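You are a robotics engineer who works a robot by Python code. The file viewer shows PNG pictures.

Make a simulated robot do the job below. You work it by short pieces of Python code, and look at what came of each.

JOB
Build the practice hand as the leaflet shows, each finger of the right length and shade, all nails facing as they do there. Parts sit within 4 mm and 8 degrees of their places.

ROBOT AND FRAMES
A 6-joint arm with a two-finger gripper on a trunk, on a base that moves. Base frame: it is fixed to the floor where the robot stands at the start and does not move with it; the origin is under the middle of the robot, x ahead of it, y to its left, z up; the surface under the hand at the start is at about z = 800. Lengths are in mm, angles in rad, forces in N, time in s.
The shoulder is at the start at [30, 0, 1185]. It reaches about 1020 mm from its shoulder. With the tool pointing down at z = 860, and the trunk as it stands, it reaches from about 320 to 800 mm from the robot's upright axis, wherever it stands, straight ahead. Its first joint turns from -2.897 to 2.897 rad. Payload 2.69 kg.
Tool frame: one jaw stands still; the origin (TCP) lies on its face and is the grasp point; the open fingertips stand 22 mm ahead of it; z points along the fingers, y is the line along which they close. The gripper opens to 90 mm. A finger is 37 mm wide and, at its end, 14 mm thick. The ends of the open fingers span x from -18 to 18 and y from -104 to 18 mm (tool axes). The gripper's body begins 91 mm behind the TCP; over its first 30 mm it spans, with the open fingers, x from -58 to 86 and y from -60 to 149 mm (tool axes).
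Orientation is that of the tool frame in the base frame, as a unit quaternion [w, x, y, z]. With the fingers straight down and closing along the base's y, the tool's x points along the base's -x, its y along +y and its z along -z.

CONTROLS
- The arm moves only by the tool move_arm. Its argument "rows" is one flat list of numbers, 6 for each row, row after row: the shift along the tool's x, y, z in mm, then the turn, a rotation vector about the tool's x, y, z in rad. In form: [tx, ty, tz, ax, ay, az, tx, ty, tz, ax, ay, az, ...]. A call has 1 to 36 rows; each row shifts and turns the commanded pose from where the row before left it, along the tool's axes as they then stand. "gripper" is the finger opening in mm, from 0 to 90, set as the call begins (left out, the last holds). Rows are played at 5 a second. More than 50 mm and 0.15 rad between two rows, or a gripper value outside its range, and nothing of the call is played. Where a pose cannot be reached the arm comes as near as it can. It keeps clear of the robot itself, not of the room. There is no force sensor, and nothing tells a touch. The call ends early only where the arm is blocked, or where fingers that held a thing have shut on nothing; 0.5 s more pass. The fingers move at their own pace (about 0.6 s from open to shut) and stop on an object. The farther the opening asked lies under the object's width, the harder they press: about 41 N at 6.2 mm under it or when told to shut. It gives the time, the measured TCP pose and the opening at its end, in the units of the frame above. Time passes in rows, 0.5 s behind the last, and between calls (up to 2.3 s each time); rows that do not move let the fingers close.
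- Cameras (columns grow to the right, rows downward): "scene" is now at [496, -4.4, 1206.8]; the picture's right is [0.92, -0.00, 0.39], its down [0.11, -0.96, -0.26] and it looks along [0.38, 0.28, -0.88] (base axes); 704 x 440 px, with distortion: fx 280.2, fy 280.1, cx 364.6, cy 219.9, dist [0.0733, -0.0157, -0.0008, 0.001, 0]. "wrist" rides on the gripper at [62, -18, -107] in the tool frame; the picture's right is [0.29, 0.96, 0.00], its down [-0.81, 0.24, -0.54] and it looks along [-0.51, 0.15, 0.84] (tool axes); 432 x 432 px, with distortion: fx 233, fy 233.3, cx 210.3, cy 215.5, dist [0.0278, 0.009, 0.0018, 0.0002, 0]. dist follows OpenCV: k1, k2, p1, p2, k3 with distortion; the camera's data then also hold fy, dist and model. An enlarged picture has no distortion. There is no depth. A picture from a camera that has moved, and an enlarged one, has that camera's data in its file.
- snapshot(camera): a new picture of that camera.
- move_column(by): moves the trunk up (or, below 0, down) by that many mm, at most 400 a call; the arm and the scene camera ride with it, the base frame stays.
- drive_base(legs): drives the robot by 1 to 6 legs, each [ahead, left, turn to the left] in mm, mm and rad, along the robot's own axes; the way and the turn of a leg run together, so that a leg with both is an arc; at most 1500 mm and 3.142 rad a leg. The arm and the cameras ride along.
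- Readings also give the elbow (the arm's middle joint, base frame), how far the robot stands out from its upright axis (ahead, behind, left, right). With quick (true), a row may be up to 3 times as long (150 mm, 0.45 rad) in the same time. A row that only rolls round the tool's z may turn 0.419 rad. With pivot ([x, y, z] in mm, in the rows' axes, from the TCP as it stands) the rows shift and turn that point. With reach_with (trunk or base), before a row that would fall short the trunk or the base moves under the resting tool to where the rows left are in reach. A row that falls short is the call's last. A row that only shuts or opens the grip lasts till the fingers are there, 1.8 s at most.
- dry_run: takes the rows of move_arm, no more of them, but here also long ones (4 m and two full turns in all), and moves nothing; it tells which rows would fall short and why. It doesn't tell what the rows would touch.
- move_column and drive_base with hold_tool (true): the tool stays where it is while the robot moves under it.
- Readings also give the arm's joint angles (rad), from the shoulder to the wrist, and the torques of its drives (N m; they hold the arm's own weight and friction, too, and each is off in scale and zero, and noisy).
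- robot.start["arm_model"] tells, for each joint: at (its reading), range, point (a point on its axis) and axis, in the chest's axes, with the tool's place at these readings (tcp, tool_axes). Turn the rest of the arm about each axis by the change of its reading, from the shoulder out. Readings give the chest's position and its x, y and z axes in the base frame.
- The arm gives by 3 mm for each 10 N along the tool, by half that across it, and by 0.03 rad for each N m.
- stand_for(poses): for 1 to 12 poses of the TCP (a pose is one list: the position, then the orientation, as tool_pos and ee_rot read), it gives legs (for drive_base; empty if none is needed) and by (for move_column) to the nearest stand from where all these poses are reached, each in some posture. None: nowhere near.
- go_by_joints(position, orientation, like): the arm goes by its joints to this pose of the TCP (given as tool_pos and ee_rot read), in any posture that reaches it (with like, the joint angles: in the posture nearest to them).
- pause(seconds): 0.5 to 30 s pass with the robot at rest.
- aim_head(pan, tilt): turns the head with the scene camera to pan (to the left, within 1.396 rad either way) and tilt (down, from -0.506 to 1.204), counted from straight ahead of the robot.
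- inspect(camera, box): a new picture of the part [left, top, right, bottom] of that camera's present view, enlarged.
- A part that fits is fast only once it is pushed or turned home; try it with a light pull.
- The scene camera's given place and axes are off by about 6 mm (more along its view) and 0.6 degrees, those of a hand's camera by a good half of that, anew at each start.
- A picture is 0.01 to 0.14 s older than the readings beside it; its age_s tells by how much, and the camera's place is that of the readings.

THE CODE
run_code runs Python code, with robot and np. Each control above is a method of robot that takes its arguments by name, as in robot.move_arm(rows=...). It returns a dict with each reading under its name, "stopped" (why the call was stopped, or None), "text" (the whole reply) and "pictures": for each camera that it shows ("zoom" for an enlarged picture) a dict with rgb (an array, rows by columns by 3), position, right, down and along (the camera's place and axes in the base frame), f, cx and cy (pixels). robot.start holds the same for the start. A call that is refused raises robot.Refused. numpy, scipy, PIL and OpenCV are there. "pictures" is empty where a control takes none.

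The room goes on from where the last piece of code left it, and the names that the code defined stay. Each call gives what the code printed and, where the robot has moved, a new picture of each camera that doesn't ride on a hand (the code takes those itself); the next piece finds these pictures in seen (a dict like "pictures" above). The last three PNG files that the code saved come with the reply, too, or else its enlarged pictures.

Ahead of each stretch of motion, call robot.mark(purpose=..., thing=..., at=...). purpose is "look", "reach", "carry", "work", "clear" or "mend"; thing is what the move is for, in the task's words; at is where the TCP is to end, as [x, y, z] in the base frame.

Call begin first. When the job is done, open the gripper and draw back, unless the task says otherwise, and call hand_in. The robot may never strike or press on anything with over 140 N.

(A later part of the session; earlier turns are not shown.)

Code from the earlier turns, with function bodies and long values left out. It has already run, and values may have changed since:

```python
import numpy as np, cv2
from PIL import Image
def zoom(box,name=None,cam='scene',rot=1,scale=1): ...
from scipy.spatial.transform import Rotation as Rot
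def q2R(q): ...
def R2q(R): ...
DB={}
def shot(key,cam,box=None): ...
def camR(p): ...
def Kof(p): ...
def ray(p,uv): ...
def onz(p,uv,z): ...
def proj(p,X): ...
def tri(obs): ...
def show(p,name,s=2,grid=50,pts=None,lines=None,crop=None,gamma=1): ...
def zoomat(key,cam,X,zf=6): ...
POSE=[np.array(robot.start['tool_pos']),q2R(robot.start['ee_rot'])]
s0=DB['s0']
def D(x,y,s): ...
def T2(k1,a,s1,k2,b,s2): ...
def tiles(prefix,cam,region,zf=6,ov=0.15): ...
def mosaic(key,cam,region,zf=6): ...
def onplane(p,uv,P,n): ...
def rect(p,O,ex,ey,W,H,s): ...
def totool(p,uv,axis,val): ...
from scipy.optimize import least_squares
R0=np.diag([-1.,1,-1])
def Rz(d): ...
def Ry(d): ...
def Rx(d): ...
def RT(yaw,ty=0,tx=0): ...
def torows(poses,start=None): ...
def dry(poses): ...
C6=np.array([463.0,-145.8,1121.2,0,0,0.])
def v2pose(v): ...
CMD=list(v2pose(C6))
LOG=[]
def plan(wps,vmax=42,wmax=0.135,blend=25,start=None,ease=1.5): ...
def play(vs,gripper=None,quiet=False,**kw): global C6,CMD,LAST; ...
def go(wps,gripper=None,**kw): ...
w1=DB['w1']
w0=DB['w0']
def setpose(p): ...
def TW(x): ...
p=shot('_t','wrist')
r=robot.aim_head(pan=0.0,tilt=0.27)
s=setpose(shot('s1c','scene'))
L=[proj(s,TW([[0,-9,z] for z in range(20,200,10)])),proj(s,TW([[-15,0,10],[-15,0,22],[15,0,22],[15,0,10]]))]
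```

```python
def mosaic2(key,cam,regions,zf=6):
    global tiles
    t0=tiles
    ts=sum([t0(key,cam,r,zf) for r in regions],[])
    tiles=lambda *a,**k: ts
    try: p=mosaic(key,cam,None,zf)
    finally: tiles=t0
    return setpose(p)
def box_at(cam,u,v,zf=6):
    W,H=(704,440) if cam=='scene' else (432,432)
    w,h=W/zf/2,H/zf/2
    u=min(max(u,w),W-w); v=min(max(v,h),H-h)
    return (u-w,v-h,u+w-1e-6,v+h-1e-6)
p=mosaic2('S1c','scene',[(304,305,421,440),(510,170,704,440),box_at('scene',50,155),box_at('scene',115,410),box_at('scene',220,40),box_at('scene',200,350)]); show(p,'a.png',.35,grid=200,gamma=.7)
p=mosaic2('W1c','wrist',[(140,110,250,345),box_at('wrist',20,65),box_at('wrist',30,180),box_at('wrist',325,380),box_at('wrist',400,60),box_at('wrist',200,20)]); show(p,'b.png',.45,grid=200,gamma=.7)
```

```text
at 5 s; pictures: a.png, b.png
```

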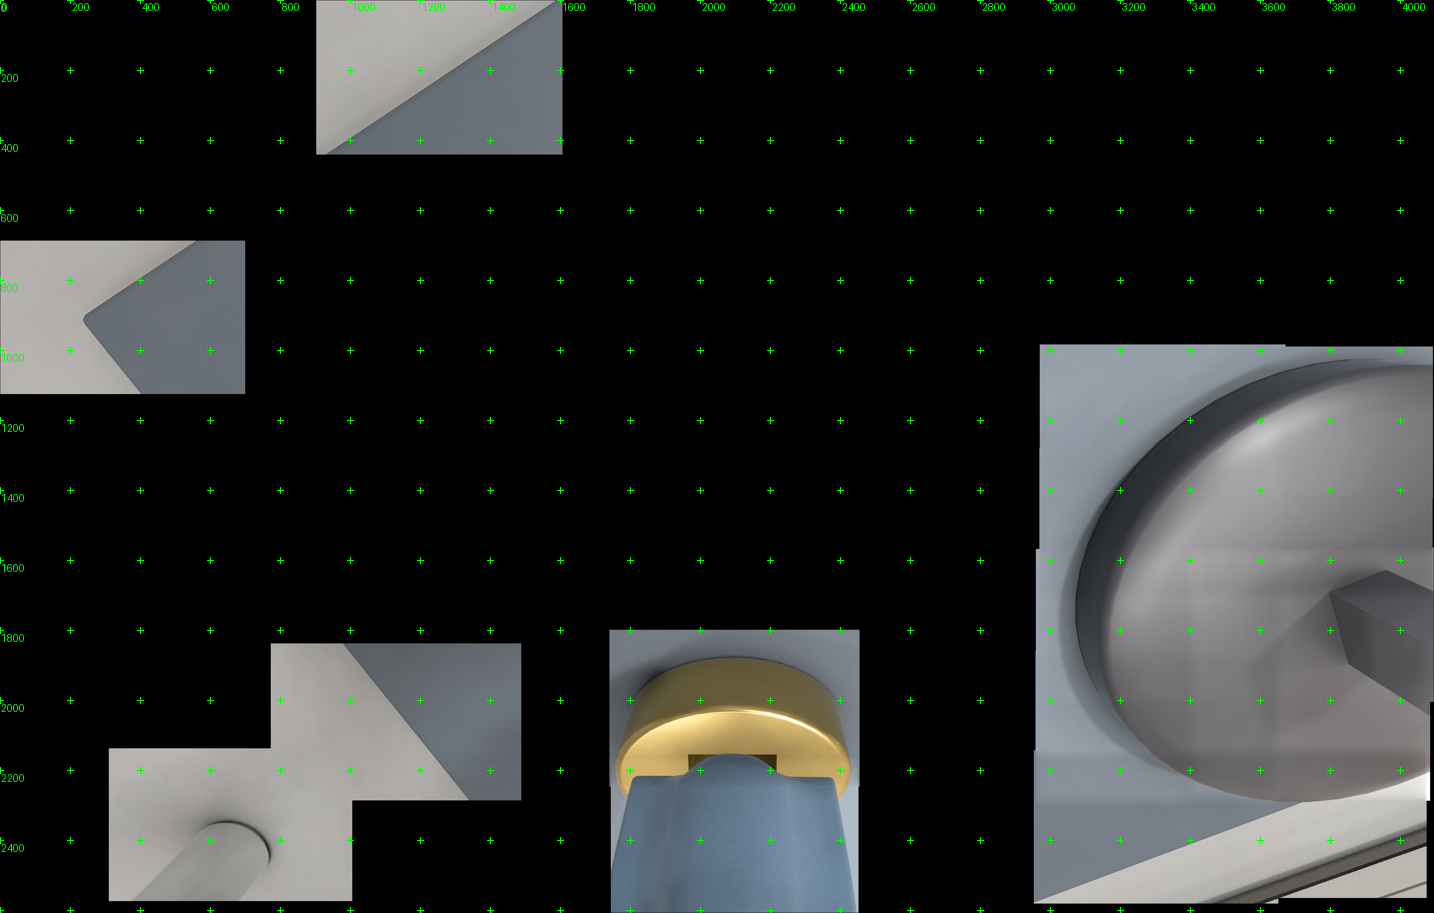

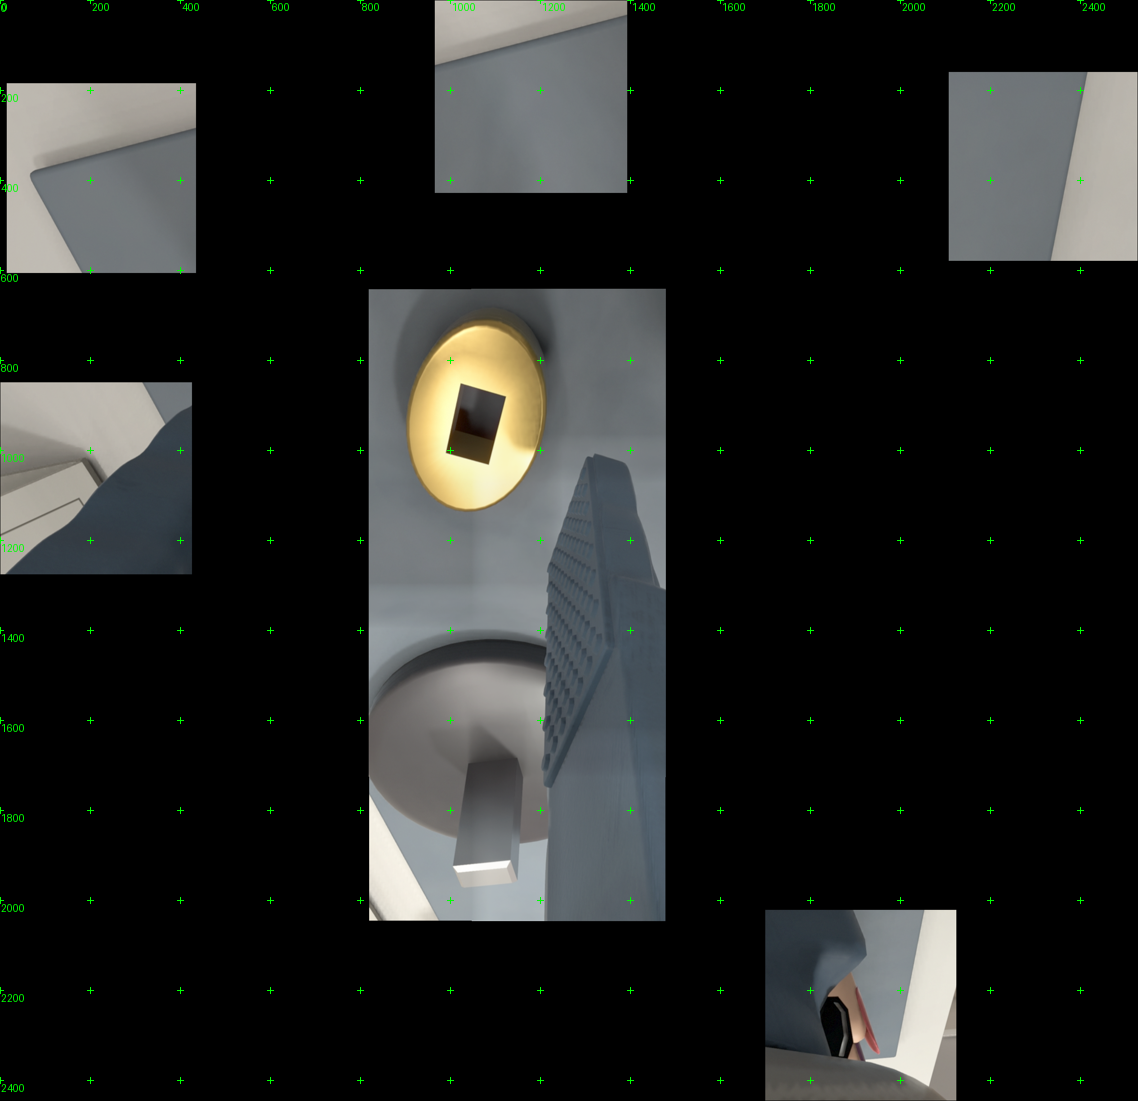

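```python
src=r'''
PV={};PR={}
def par(n,v,s):
    if n not in PV: PV[n]=float(v)
    PR[n]=(float(v),float(s))
def setpar(n,v,s): PV[n]=float(v);PR[n]=(float(v),float(s))
class Trk(dict):
    def __init__(s,d): s.d=d; s.used=set()
    def __getitem__(s,k): s.used.add(k); return s.d[k]
def rv(a,b,c): return cv2.Rodrigues(np.radians([a,b,c]))[0]
def par6(n,sp,sr):
    for i in range(6): par(f'{n}.{i}',0,sp if i<3 else sr)
def d6(P,n): return np.array([P[n+'.0'],P[n+'.1'],P[n+'.2']]),rv(P[n+'.3'],P[n+'.4'],P[n+'.5'])
MOUNT={};PNOM={}
def toolpose(P,pid):
    t,r=d6(P,pid); p,R=PNOM[pid]; return p+t,R@r
def mount(P,m):
    t,r=d6(P,m); p,R=MOUNT[m]; return p+t,R@r
def campose(P,v):
    p,R=toolpose(P,v['pid']); t,r=mount(P,v['m']); return p+R@t,R@r
def reg(key,pid,m):
    v=DB[key]; v['pid']=pid; v['m']=m; v['key']=key
    if pid not in PNOM: PNOM[pid]=v['cmd']; par6(pid,0.7,0.12)
    return v
def pj(P,v,X,cp=None):
    c,R=cp or campose(P,v); Xc=(np.atleast_2d(X)-c)@R
    return Xc[:,:2]/Xc[:,2:]*v['f']*(1+P[v['cam']+'.f'])+[v['cx'],v['cy']]
def cray(v,uv):
    c,R=campose(PV,v); f=v['f']*(1+PV[v['cam']+'.f']); d=R@np.array([(uv[0]-v['cx'])/f,(uv[1]-v['cy'])/f,1]); return c,d/np.linalg.norm(d)
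def tray(v,uv):
    c,d=cray(v,uv); p,R=toolpose(PV,v['pid']); return R.T@(c-p),R.T@d
def hit(od,ax,val): o,d=od; return o+d*(val-o[ax])/d[ax]
BL={}
def solve(free=None,it=6,blocks=None,verbose=True,rob=2.0):
    global COV,COVN
    bl=[]
    for k in (blocks if blocks is not None else BL):
        f=BL[k]; T=Trk(PV); f(T); u=[n for n in T.used if (free is None or free(n)) and PR[n][1]>0]
        if u: bl.append((k,f,u))
    names=sorted(set(sum([u for _,_,u in bl],[]))); ix={n:i for i,n in enumerate(names)}
    for _ in range(it):
        H=np.diag([1/PR[n][1]**2 for n in names]); g=np.array([(PV[n]-PR[n][0])/PR[n][1]**2 for n in names]); al=[]
        for k,f,u in bl:
            r=f(PV); J=np.zeros((len(r),len(u)))
            for j,n in enumerate(u):
                o=PV[n]; e=1e-4 if not n.endswith('.f') else 1e-6; PV[n]=o+e; J[:,j]=(f(PV)-r)/e; PV[n]=o
            w=getattr(f,'w',1.0)/(1+(r/rob)**2); I=[ix[n] for n in u]
            H[np.ix_(I,I)]+=J.T@(J*w[:,None]); g[I]+=J.T@(w*r); al.append(r)
        dx=-np.linalg.solve(H,g)
        for n,d in zip(names,dx): PV[n]+=d
        if np.abs(dx).max()<2e-3: break
    COV=np.linalg.inv(H);COVN=ix; al=np.concatenate(al)
    if verbose: print('solve n',len(al),'med|r|',round(float(np.median(abs(al))),2),'step',round(float(np.abs(dx).max()),3))
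def rep(*pre):
    for q in pre: print(q,' '.join(f"{n[len(q)+1:]}={PV[n]:.2f}"+(f"({np.sqrt(COV[COVN[n],COVN[n]]):.2f})" if n in COVN else '') for n in PV if n.startswith(q+'.')))
def addpt(name,obs,sig=2.0):
    if name+'.x' not in PV:
        X,_=tri([(DB[k],D(*uv,s)) for k,uv,s in obs])
        for a,x in zip('xyz',X): par(f'{name}.{a}',x,100)
    for k,uv,s in obs:
        def f(P,v=DB[k],q=np.array(D(*uv,s)),sg=max(1.0,0.8/s)): return (pj(P,v,[P[name+'.x'],P[name+'.y'],P[name+'.z']])[0]-q)/sg
        BL[('pt',name,k)]=f
'''
exec(src)
def orth(M): u,_,vt=np.linalg.svd(M); return u@vt
MOUNT['mw']=(np.array([62,-18,-107.]),orth(R0.T@camR(w0)+RT(46.7).T@camR(w1)+RT(46.7).T@camR(DB['W1c'])))
MOUNT['ma']=(np.array([-33.5,141.6,-85.8]),orth(R0.T@camR(s0)))
MOUNT['mc']=(np.array([-0.6,89.2,-65.]),orth(RT(46.7).T@camR(DB['S1c'])))
par6('mw',3,.35);par6('ma',6,.7);par6('mc',6,.7);par('wrist.f',0,.002);par('scene.f',0,.002)
for k in ['W0','w0_stand','w0_cuff','w0_racks','w0_fing','w0_fing2']: reg(k,'p0','mw')
for k in ['S0','s0_stand','s0_cuff','s0_mid1']: reg(k,'p0','ma')
reg('W1','p1','mw');reg('S1a','p1','ma');reg('W1c','p1','mw');reg('S1c','p1','mc')
for n,a,b,c in zip(['P1','P2','P3','P4'],[(560,265),(692,313),(666,383),(533,335)],[(584,597),(500,680),(459,652),(541,569)],[(516,882),(462,887),(458,873),(511,867)]):
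    addpt(n,[('s0_stand',a,1.6),('w0_stand',b,2),('W1c',c,.45)])
addpt('B4',[('s0_stand',(466,379),1.6),('w0_stand',(454,421),2),('W1c',(517,757),.45),('S1c',(1329,591),.35)])
addpt('B3',[('s0_stand',(606,428),1.6),('w0_stand',(370,511),2),('W1c',(469,763),.45),('S1c',(1349,663),.35)])
addpt('B1',[('s0_stand',(498,295),1.6),('w0_stand',(507,456),2),('W1c',(523,776),.45),('S1c',(1386,570),.35)])
addpt('H1',[('s0_cuff',(607,236),1.6),('w0_cuff',(508,481),2),('W1c',(489,464),.45),('S1c',(776,755),.35)])
addpt('H2',[('s0_cuff',(686,313),1.6),('w0_cuff',(432,523),2),('W1c',(446,452),.45)])
addpt('H3',[('s0_cuff',(528,481),1.6),('w0_cuff',(367,401),2),('W1c',(461,383),.45)])
addpt('H4',[('s0_cuff',(446,402),1.6),('w0_cuff',(444,356),2),('W1c',(506,396),.45),('S1c',(688,754),.35)])
addpt('M1',[('W0',(136,432),.45),('W1c',(29,174),.45)])
addpt('M2',[('W0',(364,16),.45),('S1c',(82,319),.35)])
addpt('M3',[('S0',(197,47),.4),('S1a',(353,38),.5),('W1c',(896,1056),.45)])
addpt('R1a',[('s0_mid1',(179,559),1.6),('w0_racks',(401,253),2),('S1a',(285,678),.5)])
addpt('R1b',[('s0_mid1',(356,635),1.6),('w0_racks',(327,318),2),('S1a',(346,793),.5)])
addpt('R1c',[('S0',(385,145),.4),('w0_racks',(795,522),2),('S1a',(591,367),.5)])
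addpt('R1d',[('S0',(421,166),.4),('w0_racks',(722,574),2)])
addpt('R2a',[('S0',(131,314),.4),('w0_racks',(667,14),2),('S1a',(98,322),.5)])
addpt('R2b',[('S0',(180,336),.4),('w0_racks',(579,93),2),('S1a',(154,430),.5)])
addpt('L1',[('S0',(398,964),.4),('W0',(210,532),.45),('W1c',(79,498),.45)])
addpt('L2',[('S0',(731,302),.4),('W0',(584,878),.45)])
addpt('L3',[('S0',(543,339),.4),('W0',(590,724),.45)])
solve(rob=100,it=5);solve(it=8)
rep('mw','ma','mc','p0','p1','P1','P2','P3','P4','B1','B3','B4','H1','H2','H3','H4','M1','M2','M3','R1a','R1b','R1c','R1d','R2a','R2b','L1','L2','L3'); print(PV['wrist.f'],PV['scene.f'])
print([(k,np.round(f(PV),1)) for k,f in BL.items() if abs(f(PV)).max()>1.5])
```

```text
solve n 138 med|r| 0.22 step 0.001
solve n 138 med|r| 0.18 step 0.091
mw 0=1.97(1.56) 1=-3.78(1.64) 2=-3.51(2.45) 3=-0.16(0.19) 4=0.03(0.23) 5=-0.15(0.26)
ma 0=-5.85(1.76) 1=-1.51(1.74) 2=6.26(2.59) 3=0.27(0.23) 4=-0.59(0.20) 5=0.06(0.27)
mc 0=-2.37(1.60) 1=-3.97(2.03) 2=7.74(2.61) 3=-0.11(0.60) 4=-0.49(0.28) 5=0.22(0.31)
p0 0=-0.33(0.67) 1=-0.14(0.67) 2=-0.12(0.70) 3=0.04(0.11) 4=-0.00(0.11) 5=-0.00(0.09)
p1 0=0.33(0.67) 1=0.15(0.67) 2=0.12(0.69) 3=-0.04(0.11) 4=0.02(0.11) 5=-0.01(0.09)
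P1 x=552.93(1.93) y=42.30(1.93) z=869.01(2.79)
P2 x=569.57(1.97) y=37.18(1.96) z=869.06(2.80)
P3 x=566.68(1.94) y=28.62(1.92) z=869.50(2.79)
P4 x=550.37(1.90) y=33.76(1.90) z=869.08(2.78)
B1 x=552.28(1.97) y=44.19(2.01) z=822.97(2.90)
B3 x=567.93(1.98) y=27.15(1.99) z=822.84(2.91)
B4 x=548.94(1.94) y=32.96(1.97) z=822.68(2.89)
H1 x=496.00(1.68) y=-81.62(1.63) z=826.11(2.88)
H2 x=505.11(1.71) y=-90.12(1.63) z=825.82(2.90)
H3 x=491.20(1.68) y=-105.02(1.59) z=825.96(2.92)
H4 x=482.11(1.65) y=-96.59(1.59) z=825.78(2.89)
M1 x=567.32(2.29) y=-195.55(1.88) z=805.29(3.51)
M2 x=316.49(1.60) y=-128.80(1.66) z=803.31(3.29)
M3 x=467.24(3.15) y=431.13(4.28) z=807.12(3.50)
R1a x=542.58(2.33) y=188.72(2.51) z=824.83(2.96)
R1b x=569.57(2.38) y=181.66(2.51) z=824.65(2.96)
R1c x=594.60(3.28) y=382.04(3.96) z=824.87(3.33)
R1d x=620.36(3.47) y=372.23(5.15) z=826.87(4.66)
R2a x=455.91(2.24) y=211.77(2.72) z=825.18(3.08)
R2b x=482.23(2.25) y=203.59(2.63) z=825.86(3.03)
L1 x=625.79(2.19) y=-125.32(1.90) z=809.19(3.10)
L2 x=796.17(4.94) y=249.78(4.75) z=919.77(4.59)
L3 x=732.28(4.18) y=279.97(4.74) z=793.37(5.30)
-0.0004595416257568948 0.0005714100978681331
[(('pt', 'P1', 'W1c'), array([-3.6,  0. ])), (('pt', 'P2', 'W1c'), array([ 2.5, -0. ])), (('pt', 'P4', 'W1c'), array([-4.2,  0.2])), (('pt', 'L1', 'W0'), array([1.8, 0.2])), (('pt', 'L2', 'W0'), array([-1.1,  2.5]))]
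at 5 s; pictures: none, as the robot has not moved
```

```python
for k in [('pt','P1','W1c'),('pt','P2','W1c'),('pt','P3','W1c'),('pt','P4','W1c')]: BL.pop(k)
solve()
show(DB['S1c'],'a.png',1.5,grid=100,crop=(1740,2050,2460,2600),gamma=.6)
show(DB['W1c'],'b.png',2.5,grid=50,crop=(1150,980,1480,1380),gamma=.5)
v=DB['S1c']
for uv in [(633,776),(833,777),(732,753)]:
    od=tray(v,D(*uv,.35)); print(hit(od,2,22),hit(od,1,10),hit(od,1,14))
v=DB['W0']
for xy in [(250,86),(271,76),(355,102),(303,585),(135,962),(146,385),(129,915),(234,125),(141,430)]:
    od=tray(v,np.array(D(*xy,1.2))+[400,950]); print(xy,hit(od,1,0),hit(od,1,1),hit(od,0,17),hit(od,2,22))
```

```text
solve n 130 med|r| 0.18 step 0.037
[15.382  9.204 22.   ] [15.191 10.    21.171] [14.226 14.    17.006]
[-16.593   9.115  22.   ] [-16.435  10.     21.08 ] [-15.721  14.     16.92 ]
[-0.517 13.689 22.   ] [-0.391 10.    26.081] [-0.528 14.    21.656]
(250, 86) [14.909  0.    20.638] [12.628  1.    26.735] [17.    -0.917 15.048] [14.399  0.223 22.   ]
(271, 76) [19.106  0.    12.751] [17.021  1.    18.48 ] [17.     1.01  18.537] [15.74   1.614 22.   ]
(355, 102) [ 29.948   0.    -17.313] [ 28.367   1.    -12.981] [17.     8.186 18.152] [15.595  9.075 22.   ]
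(303, 585) [ 15.22    0.    -44.835] [ 12.953   1.    -41.782] [ 17.     -0.786 -47.233] [-34.396  21.893  22.   ]
(135, 962) [-14.755   0.    -44.41 ] [-18.415   1.    -41.337] [ 17.     -8.677 -71.071] [-93.856  21.614  22.   ]
(146, 385) [-15.511   0.     20.73 ] [-19.206   1.     26.83 ] [ 17.     -8.799 -32.949] [-16.28    0.208  22.   ]
(129, 915) [-16.414   0.    -39.575] [-20.151   1.    -36.278] [ 17.     -8.942 -69.059] [-86.197  18.674  22.   ]
(234, 125) [10.756  0.    21.845] [ 8.282  1.    27.998] [17.    -2.524  6.316] [10.694  0.025 22.   ]
(141, 430) [-16.836   0.     15.191] [-20.593   1.     21.034] [ 17.     -9.007 -37.441] [-21.214   1.165  22.   ]
at 5 s; pictures: a.png, b.png
```

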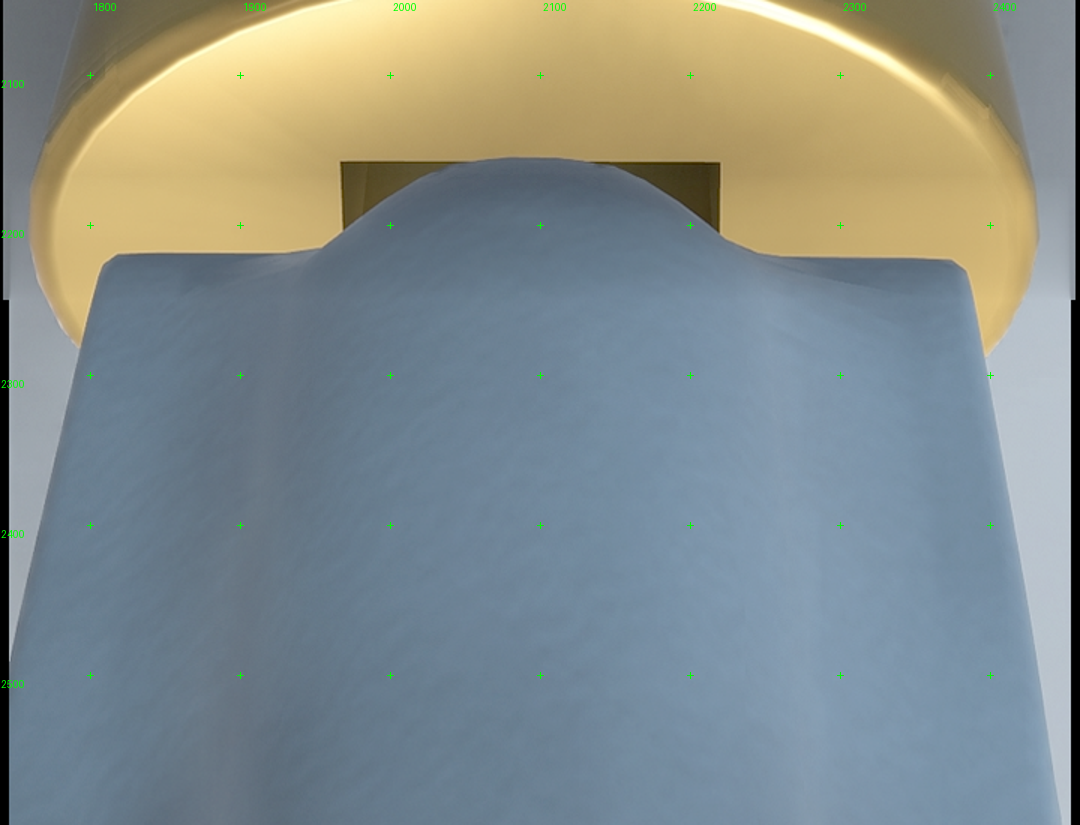

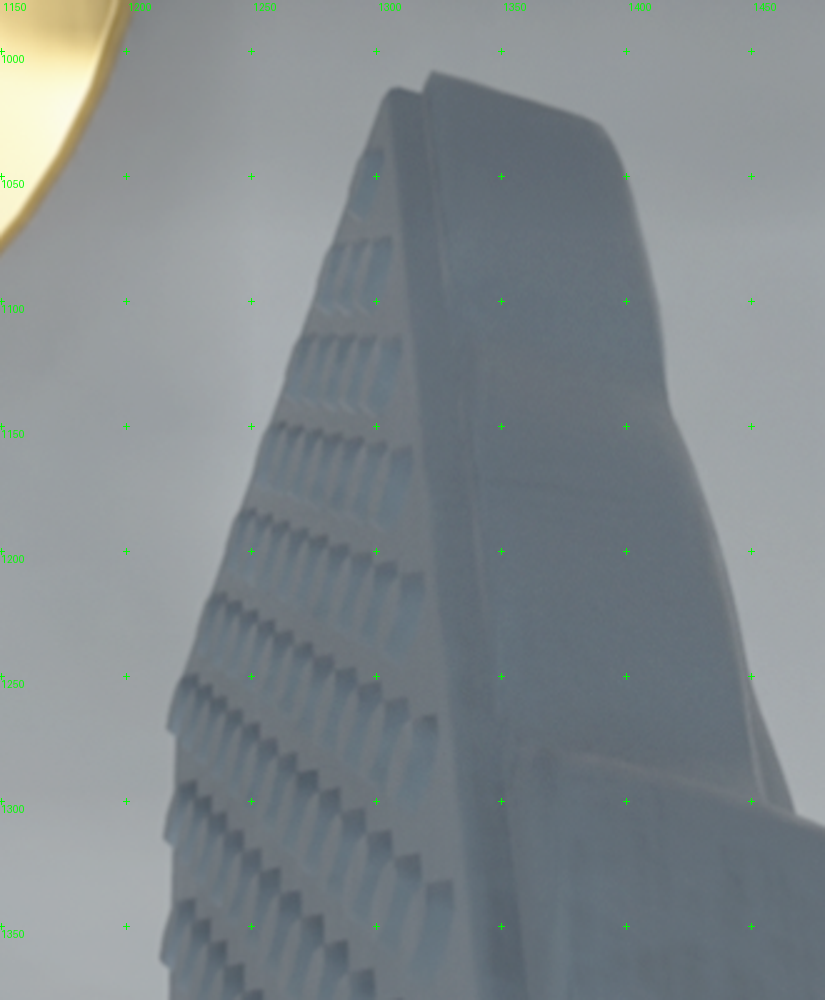

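```python
def addtool(name,key,uv,fn,sg=1.5):
    def f(P,v=DB[key],q=np.array(uv,float)): return (pj(P,v,fn(P),mount(P,v['m']))[0]-q)/sg
    BL[('tool',name,key)]=f
par('jaw.x',16,3);par('jaw.y',9,3);par('jaw.z',22,.4);par('pad.x',15,3);par('pad.y',.3,.3);par('pad.z1',21,3);par('pad.z2',-44,5)
addtool('j1','S1c',np.array(D(108,257,1.5))+[1740,2050],lambda P:[P['jaw.x'],P['jaw.y'],P['jaw.z']],2)
addtool('j2','S1c',np.array(D(962,264,1.5))+[1740,2050],lambda P:[-P['jaw.x'],P['jaw.y'],P['jaw.z']],2)
addtool('j1','W1c',np.array(D(603,125,2.5))+[1150,980],lambda P:[P['jaw.x'],P['jaw.y'],P['jaw.z']],4)
for nm,xy,sx,zz in [('a',(250,83),1,'pad.z1'),('b',(304,588),1,'pad.z2'),('c',(135,967),-1,'pad.z2'),('d',(148,385),-1,'pad.z1')]:
    addtool(nm,'W0',np.array(D(*xy,1.2))+[400,950],lambda P,sx=sx,zz=zz:[sx*P['pad.x'],P['pad.y'],P[zz]],3)
solve(it=10);rep('mw','mc','jaw','pad','P1','B1','H1','H2','H3','H4','M1','M2')
def sym(v,a,b):
    f=lambda x:(pj(PV,v,[[x[0],x[1],x[2]],[-x[0],x[1],x[2]]],mount(PV,v['m']))-[a,b]).ravel()
    s=least_squares(f,[10,-40,0]); return s.x,s.fun
v=DB['W1']; c=lambda x,y:np.array(D(x,y,1.3))+[250,520]
x,e=sym(v,c(458,455),c(435,863));print('pad rear',x,e); print('pad front',hit(tray(v,c(582,241)),0,x[0]))
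x2,e=sym(v,c(476,490),c(450,838));print('rib rear',x2,e); print('rib front',hit(tray(v,c(596,266)),0,x2[0]))
x3,e=sym(v,c(636,236),c(604,518));print('nose',x3,e)
v=DB['w0_fing2']
for uv in [(146,620),(132,380),(113,232)]: print(hit(tray(v,D(*uv,2)),0,x[0]),hit(tray(v,D(*uv,2)),0,-x[0]))
v=DB['S1c']
for uv in [(30,210),(1038,225)]: print(hit(tray(v,np.array(D(*uv,1.5))+[1740,2050]),2,60))
print(hit(tray(v,D(733,712,.35)),2,59.3)); y=hit(tray(v,D(733,708,.35)),2,60)[1]; print(y,hit(tray(v,D(733,657,.35)),1,y))
show(DB['w0_fing2'],'a.png',3,crop=(0,50,200,330),gamma=.5)
```

```text
solve n 144 med|r| 0.2 step 0.004
mw 0=2.39(0.54) 1=-3.56(0.49) 2=-3.28(1.06) 3=-0.12(0.16) 4=0.07(0.16) 5=-0.23(0.20)
mc 0=-1.59(0.53) 1=-3.62(1.30) 2=7.76(0.76) 3=-0.21(0.53) 4=-0.55(0.24) 5=0.10(0.21)
jaw x=15.96(0.14) y=8.84(0.51) z=21.98(0.39)
pad x=15.13(0.19) y=0.31(0.29) z1=21.65(0.87) z2=-43.93(0.82)
P1 x=551.98(0.93) y=42.03(1.07) z=869.08(1.39)
B1 x=551.24(0.94) y=43.96(1.10) z=822.93(1.23)
H1 x=495.17(0.70) y=-81.83(0.76) z=826.42(1.09)
H2 x=504.28(0.72) y=-90.28(0.77) z=826.14(1.15)
H3 x=490.42(0.72) y=-105.17(0.75) z=826.34(1.17)
H4 x=481.32(0.71) y=-96.78(0.75) z=826.14(1.09)
M1 x=566.81(1.67) y=-195.46(1.11) z=805.18(2.55)
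M2 x=316.06(1.10) y=-129.20(1.00) z=803.85(1.45)
pad rear [ 13.686 -50.614 -25.21 ] [ 1.183  0.076 -1.362 -0.088]
pad front [ 13.686 -54.143   4.698]
rib rear [ 11.743 -49.813 -24.956] [-0.543 -0.038  0.613  0.043]
rib front [ 11.743 -53.436   5.834]
nose [ 11.382 -53.023  13.199] [-0.02  -0.002  0.022  0.002]
[ 13.686 -55.858 -58.922] [-13.686 -74.375 -31.195]
[ 13.686 -72.43  -32.384] [-13.686 -99.895   9.671]
[ 13.686 -89.556  -6.549] [ -13.686 -126.266   49.454]
[ 28.781 -24.763  60.   ]
[-26.645 -25.432  60.   ]
[ 1.031 -8.87  59.3  ]
-8.358651611803722 [ 1.464 -8.359 79.445]
at 5 s; pictures: a.png
```

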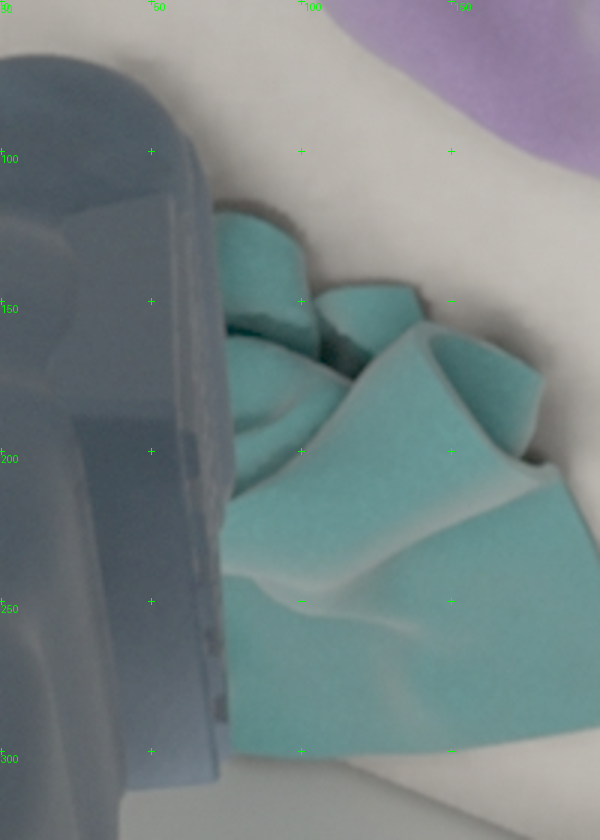

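```python
src2=r'''
from scipy.ndimage import map_coordinates, gaussian_filter1d
def frame(P,o):
    return np.array([P[o+'.x'],P[o+'.y'],P[o+'.z']]),rv(0,0,P[o+'.yaw'])@rv(0,P[o+'.ry'],0)@rv(P[o+'.rx'],0,0)
def setframe(o,x,sp=3,sy=3,st=0):
    for n,v,s in zip(['x','y','z','yaw','ry','rx'],list(x)+[0]*(6-len(x)),[sp,sp,sp,sy,st,st]): setpar(o+'.'+n,v,s)
def fvec(p,R): return list(p)+list(Rot.from_matrix(R).as_euler('ZYX',degrees=True))
PARENT={}
def wframe(P,o):
    p,R=frame(P,o)
    if o in PARENT and PARENT[o]!='tool':
        q,S=wframe(P,PARENT[o]); return q+S@p,S@R
    return p,R
def intool(o): return o in PARENT and (PARENT[o]=='tool' or intool(PARENT[o]))
def localcam(P,v,o):
    c,R=mount(P,v['m']) if intool(o) else campose(P,v); p,S=wframe(P,o); return S.T@(c-p),S.T@R
# curves: fn(P,c,t)->Nx3 in the object's frame
def seg(fa,fb): return lambda P,c,t:np.outer(1-t,fa(P))+np.outer(t,fb(P))
SG=[(1,1),(-1,1),(-1,-1),(1,-1)]
def rectc(fabz,i):
    def g(P,j): a,b,z=fabz(P); return [SG[j%4][0]*a,SG[j%4][1]*b,z]
    return seg(lambda P:g(P,i),lambda P:g(P,i+1))
def vertc(fab,fz,i): return seg(lambda P:[SG[i][0]*fab(P)[0],SG[i][1]*fab(P)[1],fz(P)[0]],lambda P:[SG[i][0]*fab(P)[0],SG[i][1]*fab(P)[1],fz(P)[1]])
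def arc(fabz,a0,a1,rel=True):
    def f(P,c,t):
        a,b,z=fabz(P); th=np.radians(a0+(a1-a0)*t)+(np.arctan2(c[1]/b,c[0]/a) if rel else 0); return np.c_[a*np.cos(th),b*np.sin(th),z+0*t]
    return f
def sil(fab,fz,sgn):
    def f(P,c,t):
        a,b=fab(P); z0,z1=fz(P); u,w=c[0]/a,c[1]/b; th=np.arctan2(w,u)+sgn*np.arccos(min(1,1/np.hypot(u,w)))
        return np.c_[a*np.cos(th)+0*t,b*np.sin(th)+0*t,z0+(z1-z0)*t]
    return f
MASK={}
def masked(v,uv):
    n=(uv-[v['cx'],v['cy']])/v['f']; out=np.zeros(len(uv),bool)
    for poly in MASK.get(v['m'],[])+v.get('mask',[]): out|=np.array([cv2.pointPolygonTest(poly,(float(a),float(b)),False)>=0 for a,b in n])
    return out
ED={}
def edge(key,o,name,fn,W=6,t0=.12,t1=.88,thr=1.5,sig=.7,cap=4,step=4,vis=None,pol=0,store=True):
    v=DB[key]; cp=localcam(PV,v,o); k=('e',key,o,name); BL.pop(k,None)
    tt=np.linspace(0,1,25); X=fn(PV,cp[0],tt)
    if (((X-cp[0])@cp[1])[:,2]<5).any(): return
    ED[k]=dict(fn=fn,pts=np.zeros((0,2)))
    L=np.linalg.norm(np.diff(pj(PV,v,X,cp),axis=0),axis=1).sum()
    n=int(np.clip(L*(t1-t0)/step,4,80)); t=np.linspace(t0,t1,n); X=fn(PV,cp[0],t)
    uv=pj(PV,v,X,cp); tg=pj(PV,v,fn(PV,cp[0],t+1e-4),cp)-uv; tg/=np.linalg.norm(tg,axis=1)[:,None]+1e-12; nm=np.c_[-tg[:,1],tg[:,0]]
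    H,Wd=v['rgb'].shape[:2]; m=W+6
    ok=(uv[:,0]>m)&(uv[:,1]>m)&(uv[:,0]<Wd-m)&(uv[:,1]<H-m)&~masked(v,uv)
    if vis is not None: ok&=vis(X,cp[0])
    if ok.sum()<3: return
    t,uv,tg,nm=t[ok],uv[ok],tg[ok],nm[ok]
    s=np.arange(-W-4,W+4.01,.5)
    G=uv[:,None,None]+s[None,:,None,None]*nm[:,None,None]+np.array([-1.5,0,1.5])[None,None,:,None]*tg[:,None,None]
    I=cv2.remap(v['rgb'],G[...,0].reshape(len(t),-1).astype(np.float32),G[...,1].reshape(len(t),-1).astype(np.float32),cv2.INTER_LINEAR).reshape(len(t),len(s),3,3).astype(float)
    good=I.sum(-1).min((1,2))>0
    g=gaussian_filter1d(I.mean(2),2,axis=1,order=1)*2
    M=np.linalg.norm(g,axis=2)/1.7
    if pol: M=M*(np.sign(g.sum(2))==pol)
    ins=np.abs(s)<=W
    Ms=gaussian_filter1d(np.sqrt(M)*good[:,None],2.0,axis=0,mode='nearest')*np.exp(-.5*(s/(1.2*W))**2)*ins
    off=np.zeros(len(t))
    for i in range(len(t)):
        j=Ms[i].argmax(); j=max(j,4); j=j-3+M[i,j-3:j+4].argmax(); a,b,c=M[i,j-1:j+2]
        if b<thr or b<a or b<c: good[i]=False; continue
        off[i]=s[j]+.25*(a-c)/(a-2*b+c-1e-9)
    if good.sum()<3: return
    t,nm,q=t[good],nm[good],(uv+off[:,None]*nm)[good]
    def f(P):
        cp=localcam(P,v,o); return ((pj(P,v,fn(P,cp[0],t),cp)-q)*nm).sum(1)/sig
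    f.w=min(1,cap/len(t)); BL[k]=f; ED[k]['pts']=q
def overlay(key,objs,size=(520,520),pad=30,gamma=.7,extra=None):
    v=DB[key]; Ls=[];Ps=[]
    for k,e in ED.items():
        if k[1]==key and k[2] in objs:
            cp=localcam(PV,v,k[2]); Ls.append(pj(PV,v,e['fn'](PV,cp[0],np.linspace(0,1,25)),cp))
            if k in BL: Ps.append(e['pts'])
    Ls+=extra or []
    A=np.vstack(Ls); H,W=v['rgb'].shape[:2]
    lo=np.clip(A.min(0)-pad,0,[W-20,H-20]); hi=np.clip(A.max(0)+pad,20,[W,H]); s=min(size[0]/(hi-lo)[0],size[1]/(hi-lo)[1]); c=(lo+hi)/2
    M=np.array([[s,0,size[0]/2-s*c[0]],[0,s,size[1]/2-s*c[1]]])
    im=cv2.warpAffine(v['rgb'],M,size,flags=cv2.INTER_CUBIC); im=(255*(im/255.)**gamma).astype(np.uint8); o=im.copy()
    for L in Ls: cv2.polylines(o,[np.round((L*s+M[:,2]).clip(-1e4,1e4)*16).astype(np.int32)],False,(0,255,255),1,cv2.LINE_AA,4)
    im=cv2.addWeighted(o,.65,im,.35,0)
    for Q in Ps:
        for q in Q*s+M[:,2]: cv2.circle(im,(int(q[0]*16),int(q[1]*16)),14,(255,0,0),-1,cv2.LINE_AA,4)
    cv2.putText(im,f"{key} x{s:.2f}",(4,14),0,.45,(0,255,0),1)
    return im
def sheet(ims,name,cols=3):
    while len(ims)%cols and len(ims)>cols: ims.append(np.zeros_like(ims[0]))
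    Image.fromarray(np.vstack([np.hstack(ims[i:i+cols]) for i in range(0,len(ims),cols)])).save(name)
def resid(key=None,o=None,lim=0):
    print(' | '.join(f"{k[1]}:{k[2]}:{k[3]} {np.median(f(PV)):.1f}" for k,f in BL.items() if k[0]=='e' and key in(None,k[1]) and o in(None,k[2]) and abs(np.median(f(PV)))>=lim))
def m_post(key,W=6,base=True,o='post'):
    c,_=localcam(PV,DB[key],o); ff=[c[1]>6,c[0]<-10,c[1]<-6,c[0]>10]
    for i in range(4):
        edge(key,o,f'top{i}',rectc(lambda P:(P['pd.a1'],P['pd.b1'],0),i),min(W,4))
        if ff[i]: edge(key,o,f'ch{i}',rectc(lambda P:(P['pd.a2'],P['pd.b2'],-P['pd.h']),i),min(W,4))
        if ff[i]!=ff[i-1]: edge(key,o,f'v{i}',vertc(lambda P:(P['pd.a2'],P['pd.b2']),lambda P:(-3,-44 if base else -24),i),W)
        if ff[i] and base: edge(key,o,f'b{i}',rectc(lambda P:(P['pd.a2'],P['pd.b2'],-P['pd.L']),i),W)
def m_cuff(key,o='cuff',W=6):
    for i in range(4): edge(key,o,f'h{i}',rectc(lambda P:(P['cd.a'],P['cd.b'],0),i),W,thr=4)
'''
exec(src2)
def npoly(v,pts): return ((np.array(pts,float)-[v['cx'],v['cy']])/v['f']).astype(np.float32)
MASK['mw']=[npoly(DB['W0'],np.array([(272,452),(318,460),(350,584),(422,608),(445,695),(560,955),(560,1200),(225,1200),(225,570)])/.45)]
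MASK['mc']=[npoly(DB['S1c'],np.array([(98,243),(318,237),(440,160),(535,145),(630,160),(750,243),(975,250),(1110,1000),(-70,1000)])/1.5+[1740,2050])]
setframe('post',[559,35.2,869,-17]); setframe('cuff',[492.8,-93.5,826.2,47.1])
for n,x in dict(a1=8.6,b1=4.5,a2=9.9,b2=5.9,h=2.5,L=46).items(): setpar('pd.'+n,x,2)
setpar('cd.a',10.2,1);setpar('cd.b',6.2,1)
vs=['s0_stand','w0_stand','W1c','S1c']; vc=['s0_cuff','w0_cuff','W1c','S1c']
for it in range(2):
    for k in vs: m_post(k)
    for k in vc: m_cuff(k)
    solve()
rep('post','pd','cuff','cd','mw','mc');resid(lim=1)
sheet([overlay(k,['post'],(380,380)) for k in vs]+[overlay(k,['cuff'],(380,380),extra=[pj(PV,DB[k],arc(lambda P:(27.5,17,z),0,360)(PV,[1,1],np.linspace(0,1,60)),localcam(PV,DB[k],'cuff')) for z in(-1,-20)]) for k in vc],'a.png',4)
```

```text
solve n 868 med|r| 0.15 step 0.073
solve n 884 med|r| 0.16 step 0.012
post x=559.05(0.81) y=35.32(0.88) z=868.69(0.86) yaw=-16.94(0.28) ry=0.00 rx=0.00
pd a1=8.60(0.05) b1=4.55(0.04) a2=10.02(0.05) b2=6.01(0.03) h=1.66(0.07) L=46.05(0.23)
cuff x=492.62(0.56) y=-93.50(0.60) z=826.32(0.89) yaw=46.99(0.28) ry=0.00 rx=0.00
cd a=10.24(0.04) b=6.22(0.04)
mw 0=2.01(0.39) 1=-3.32(0.42) 2=-3.14(0.85) 3=-0.01(0.12) 4=0.03(0.13) 5=-0.20(0.17)
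mc 0=-1.50(0.39) 1=-4.14(0.82) 2=7.58(0.68) 3=0.08(0.31) 4=-0.54(0.16) 5=0.03(0.19)
W1c:post:top3 -4.7
at 5 s; pictures: a.png
```

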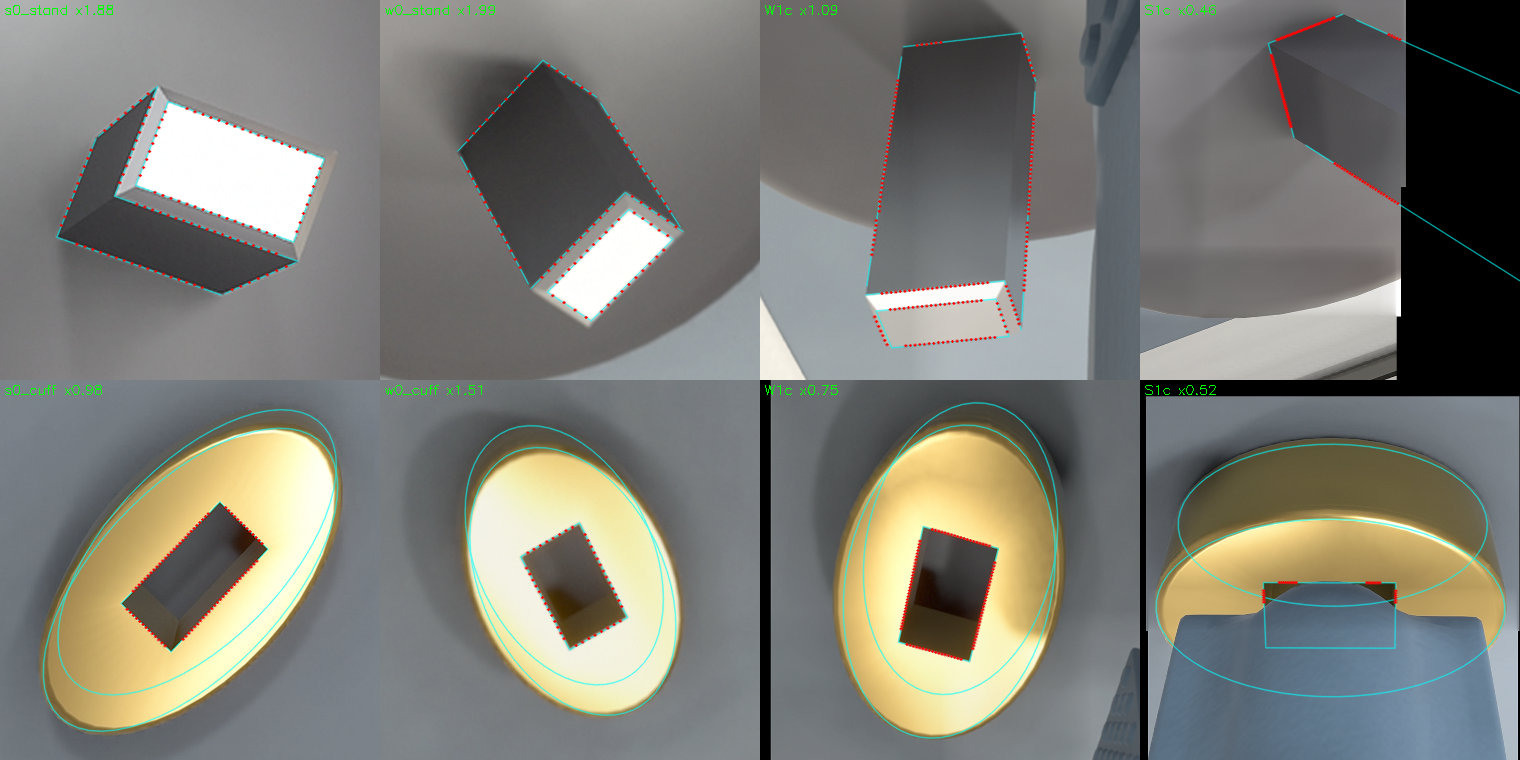

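```python
for n,x in dict(A1=27.7,B1=17.3,A2=28.5,B2=18.2,H=20).items(): setpar('cd.'+n,x,2)
def m_cuff2(key,o='cuff',W=6,bottom=True):
    edge(key,o,'far',arc(lambda P:(P['cd.A1'],P['cd.B1'],-1),80,280),W,t0=0,t1=1,cap=8)
    if bottom: edge(key,o,'near',arc(lambda P:(P['cd.A2'],P['cd.B2'],-P['cd.H']+.7),-70,70),W,t0=0,t1=1,cap=8,thr=1)
for it in range(2):
    for k in vc: m_cuff2(k)
    edge('W1c','cuff','hb3',rectc(lambda P:(P['cd.a'],P['cd.b'],-P['cd.H']+1.5),3),8,t0=.5,thr=.7)
    BL.pop(('e','W1c','cuff','hb3'),None)
    solve()
rep('cuff','cd');resid(o='cuff',lim=.5)
sheet([overlay(k,['cuff'],(600,520)) for k in vc],'a.png',2)
```

```text
solve n 1380 med|r| 0.36 step 0.011
solve n 1382 med|r| 0.3 step 0.02
cuff x=492.73(0.55) y=-93.43(0.59) z=826.09(0.88) yaw=47.05(0.23) ry=0.00 rx=0.00
cd a=10.23(0.04) b=6.22(0.03) A1=27.62(0.12) B1=17.87(0.08) A2=27.77(0.12) B2=18.79(0.11) H=19.88(0.17)
w0_cuff:cuff:h0 0.5 | w0_cuff:cuff:h1 0.6 | w0_cuff:cuff:far 0.5 | W1c:cuff:far 1.3
at 5 s; pictures: a.png
```

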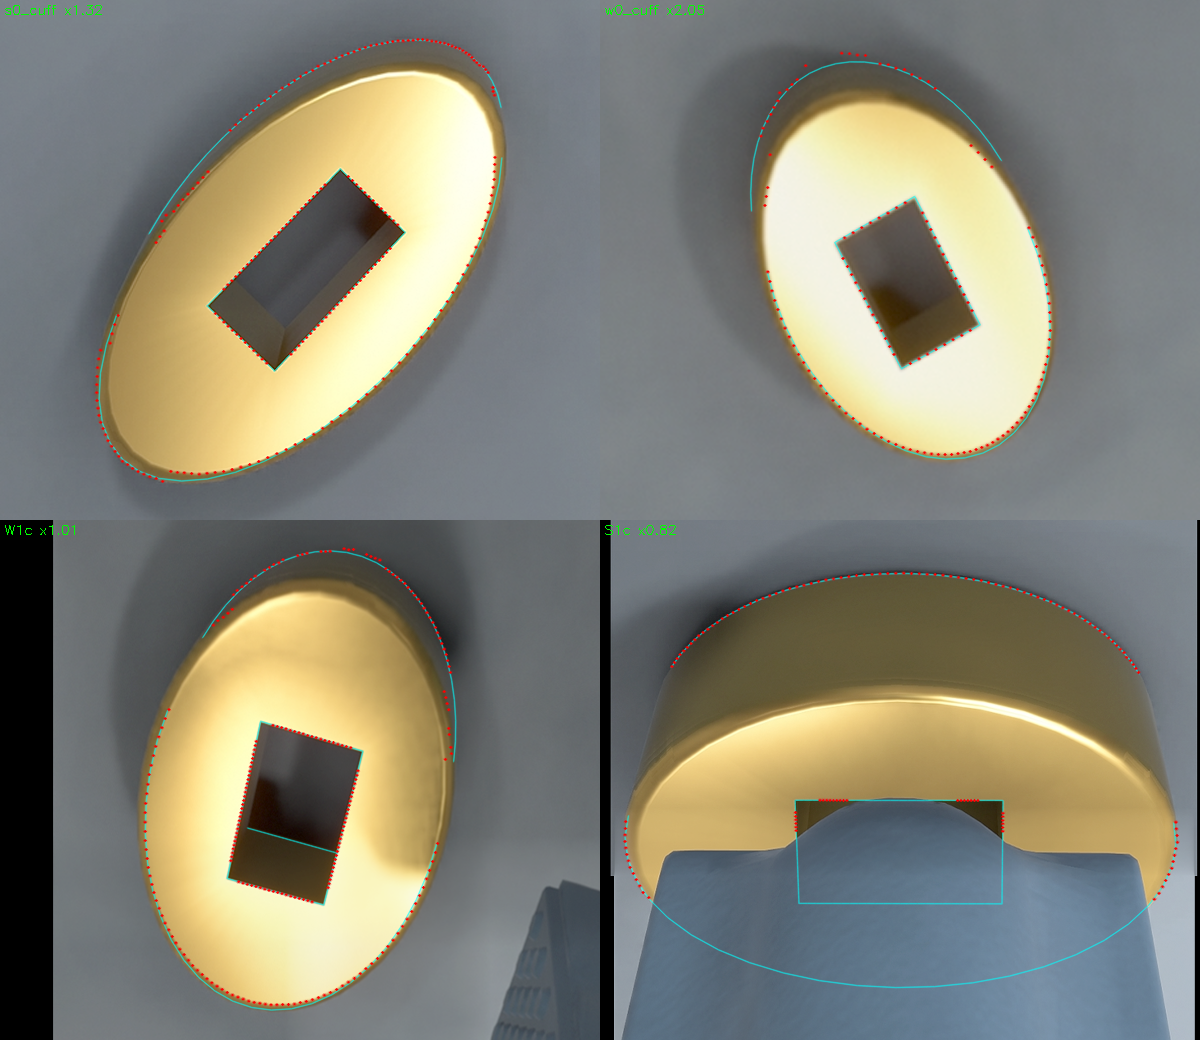

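```python
for k in [k for k in BL if k[0]=='e' and k[3] in('far','near')]: BL.pop(k)
def mark(p,t,v): robot.mark(purpose=p,thing=t,at=[float(x) for x in v[:3]])
cc=np.array([492.7,-93.45,830.6]); ty=RT(47)[:,1]
g=cc+ty*19.7
mark('reach','cuff',g)
go([list(cc+ty*21.5+[0,0,20])+[47],list(g)+[47]],vmax=22,blend=10)
r=play([C6],gripper=31)
p=shot('_t','wrist'); show(p,'a.png',gamma=.7)
```

```text
n 4 t 6.8 stopped None cmd [478.292 -80.015 830.6    47.      0.      0.   ] meas-cmd [-1.892  2.115  1.4  ] rot(deg,tool) [-0.197  0.165  0.332] w 51.9
  q [0.175, 0.838, 0.0, 2.077, 0.0, 0.227, -0.988] tau [1.04, -22.21, -0.45, -3.51, -0.24, -0.06, 0.17] chest [3.8, -0.4, 1184.8]
n 1 t 7.6 stopped None cmd [478.292 -80.015 830.6    47.      0.      0.   ] meas-cmd [-1.692  1.915  1.6  ] rot(deg,tool) [-0.302  0.119 -0.285] w 36.6
  q [0.175, 0.836, 0.0, 2.077, 0.002, 0.229, -1.0] tau [1.12, -21.86, -0.6, -4.08, -0.13, -0.12, 0.13] chest [3.8, -0.4, 1184.8]
at 8 s; pictures: scene, a.png
```

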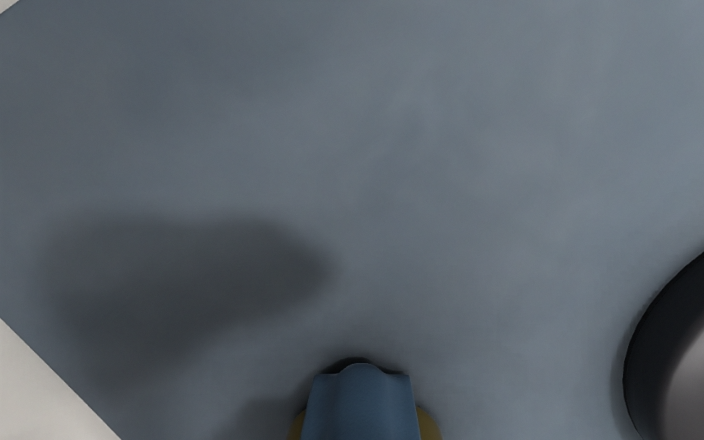

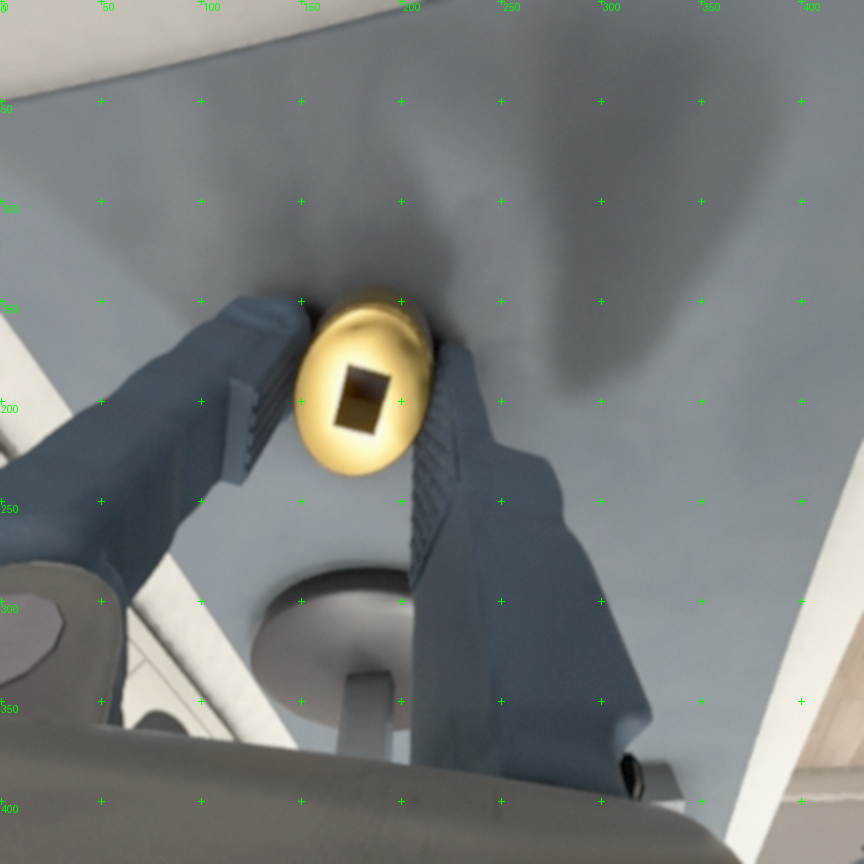

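```python
def newpose(pid):
    if pid not in PNOM:
        PNOM[pid]=(CMD[0].copy(),CMD[1].copy()); par6(pid,1.0,0.25); PINFO[pid]=(C6.copy(),POSE[0].copy(),POSE[1].copy(),LAST['joint angles'])
PINFO={}
FULL={'wrist':DB['w0'],'scene':DB['s0']}
def grab(key,cam,pid,groups,margin=6):
    newpose(pid); m='mw' if cam=='wrist' else 'mc'
    c,R=campose(PV,dict(pid=pid,m=m)); F=dict(FULL[cam]); F.update(position=c,right=R[:,0],down=R[:,1],along=R[:,2])
    W,H=(704,440) if cam=='scene' else (432,432); regs=[]
    for X in groups:
        X=np.atleast_2d(X); Xc=(X-c)@R; ok=(Xc[:,2]>5)&(np.hypot(Xc[:,0],Xc[:,1])<1.7*Xc[:,2])
        if not ok.any(): continue
        uv=proj(F,X[ok]); lo=uv.min(0)-margin; hi=uv.max(0)+margin
        if (hi<5).any() or lo[0]>W-5 or lo[1]>H-5: continue
        lo=np.maximum(lo,0);hi=np.minimum(hi,[W,H]); sz=np.maximum(hi-lo,[W/6-1e-6,H/6-1e-6]); ce=np.clip((lo+hi)/2,sz/2,[W,H]-sz/2)
        regs.append(tuple(ce-sz/2)+tuple(ce+sz/2))
    if not regs: print('nothing in view',key); return
    mosaic2(key,cam,regs); return reg(key,pid,m)
def boxpts(o,a,b,z0,z1,pid=None):
    p,R=wframe(PV,o); X=p+np.array([[i*a,j*b,z] for i in(-1,1) for j in(-1,1) for z in(z0,z1)])@R.T
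    return TW(X) if intool(o) else X
def hold(o,new,pid,st=2):
    p,R=wframe(PV,o); t,S=toolpose(PV,pid); PARENT[new]='toolup'; setframe(new,fvec(R0.T@S.T@(p-t),R0.T@S.T@R),2,3,st)
PARENT['toolup']='tool'; setframe('toolup',[0,0,0,0,180,0],0,0,0)
grab('W2','wrist','p2',[boxpts('cuff',11,7,0,0),boxpts('post',10,6,-46,0)])
hv=np.array([559.05,35.3,905])+RT(-17)[:,1]*19
mark('carry','cuff',[hv[0],hv[1],847.5])
go([list(C6[:2])+[905,40],list(hv)+[-17]],vmax=35,blend=35)
p=shot('_t','wrist'); show(p,'a.png',gamma=.7)
```

```text
n 11 t 11.0 stopped None cmd [564.605  53.47  905.    -17.      0.      0.   ] meas-cmd [-1.405  0.33   0.5  ] rot(deg,tool) [-0.323  0.164  0.135] w 36.3
  q [-0.101, 0.766, 0.0, 1.848, 0.009, 0.525, 0.393] tau [0.86, -24.09, -0.47, -6.36, -0.27, -0.18, 0.13] chest [3.8, 0.1, 1185.6]
at 11 s; pictures: scene, a.png
```

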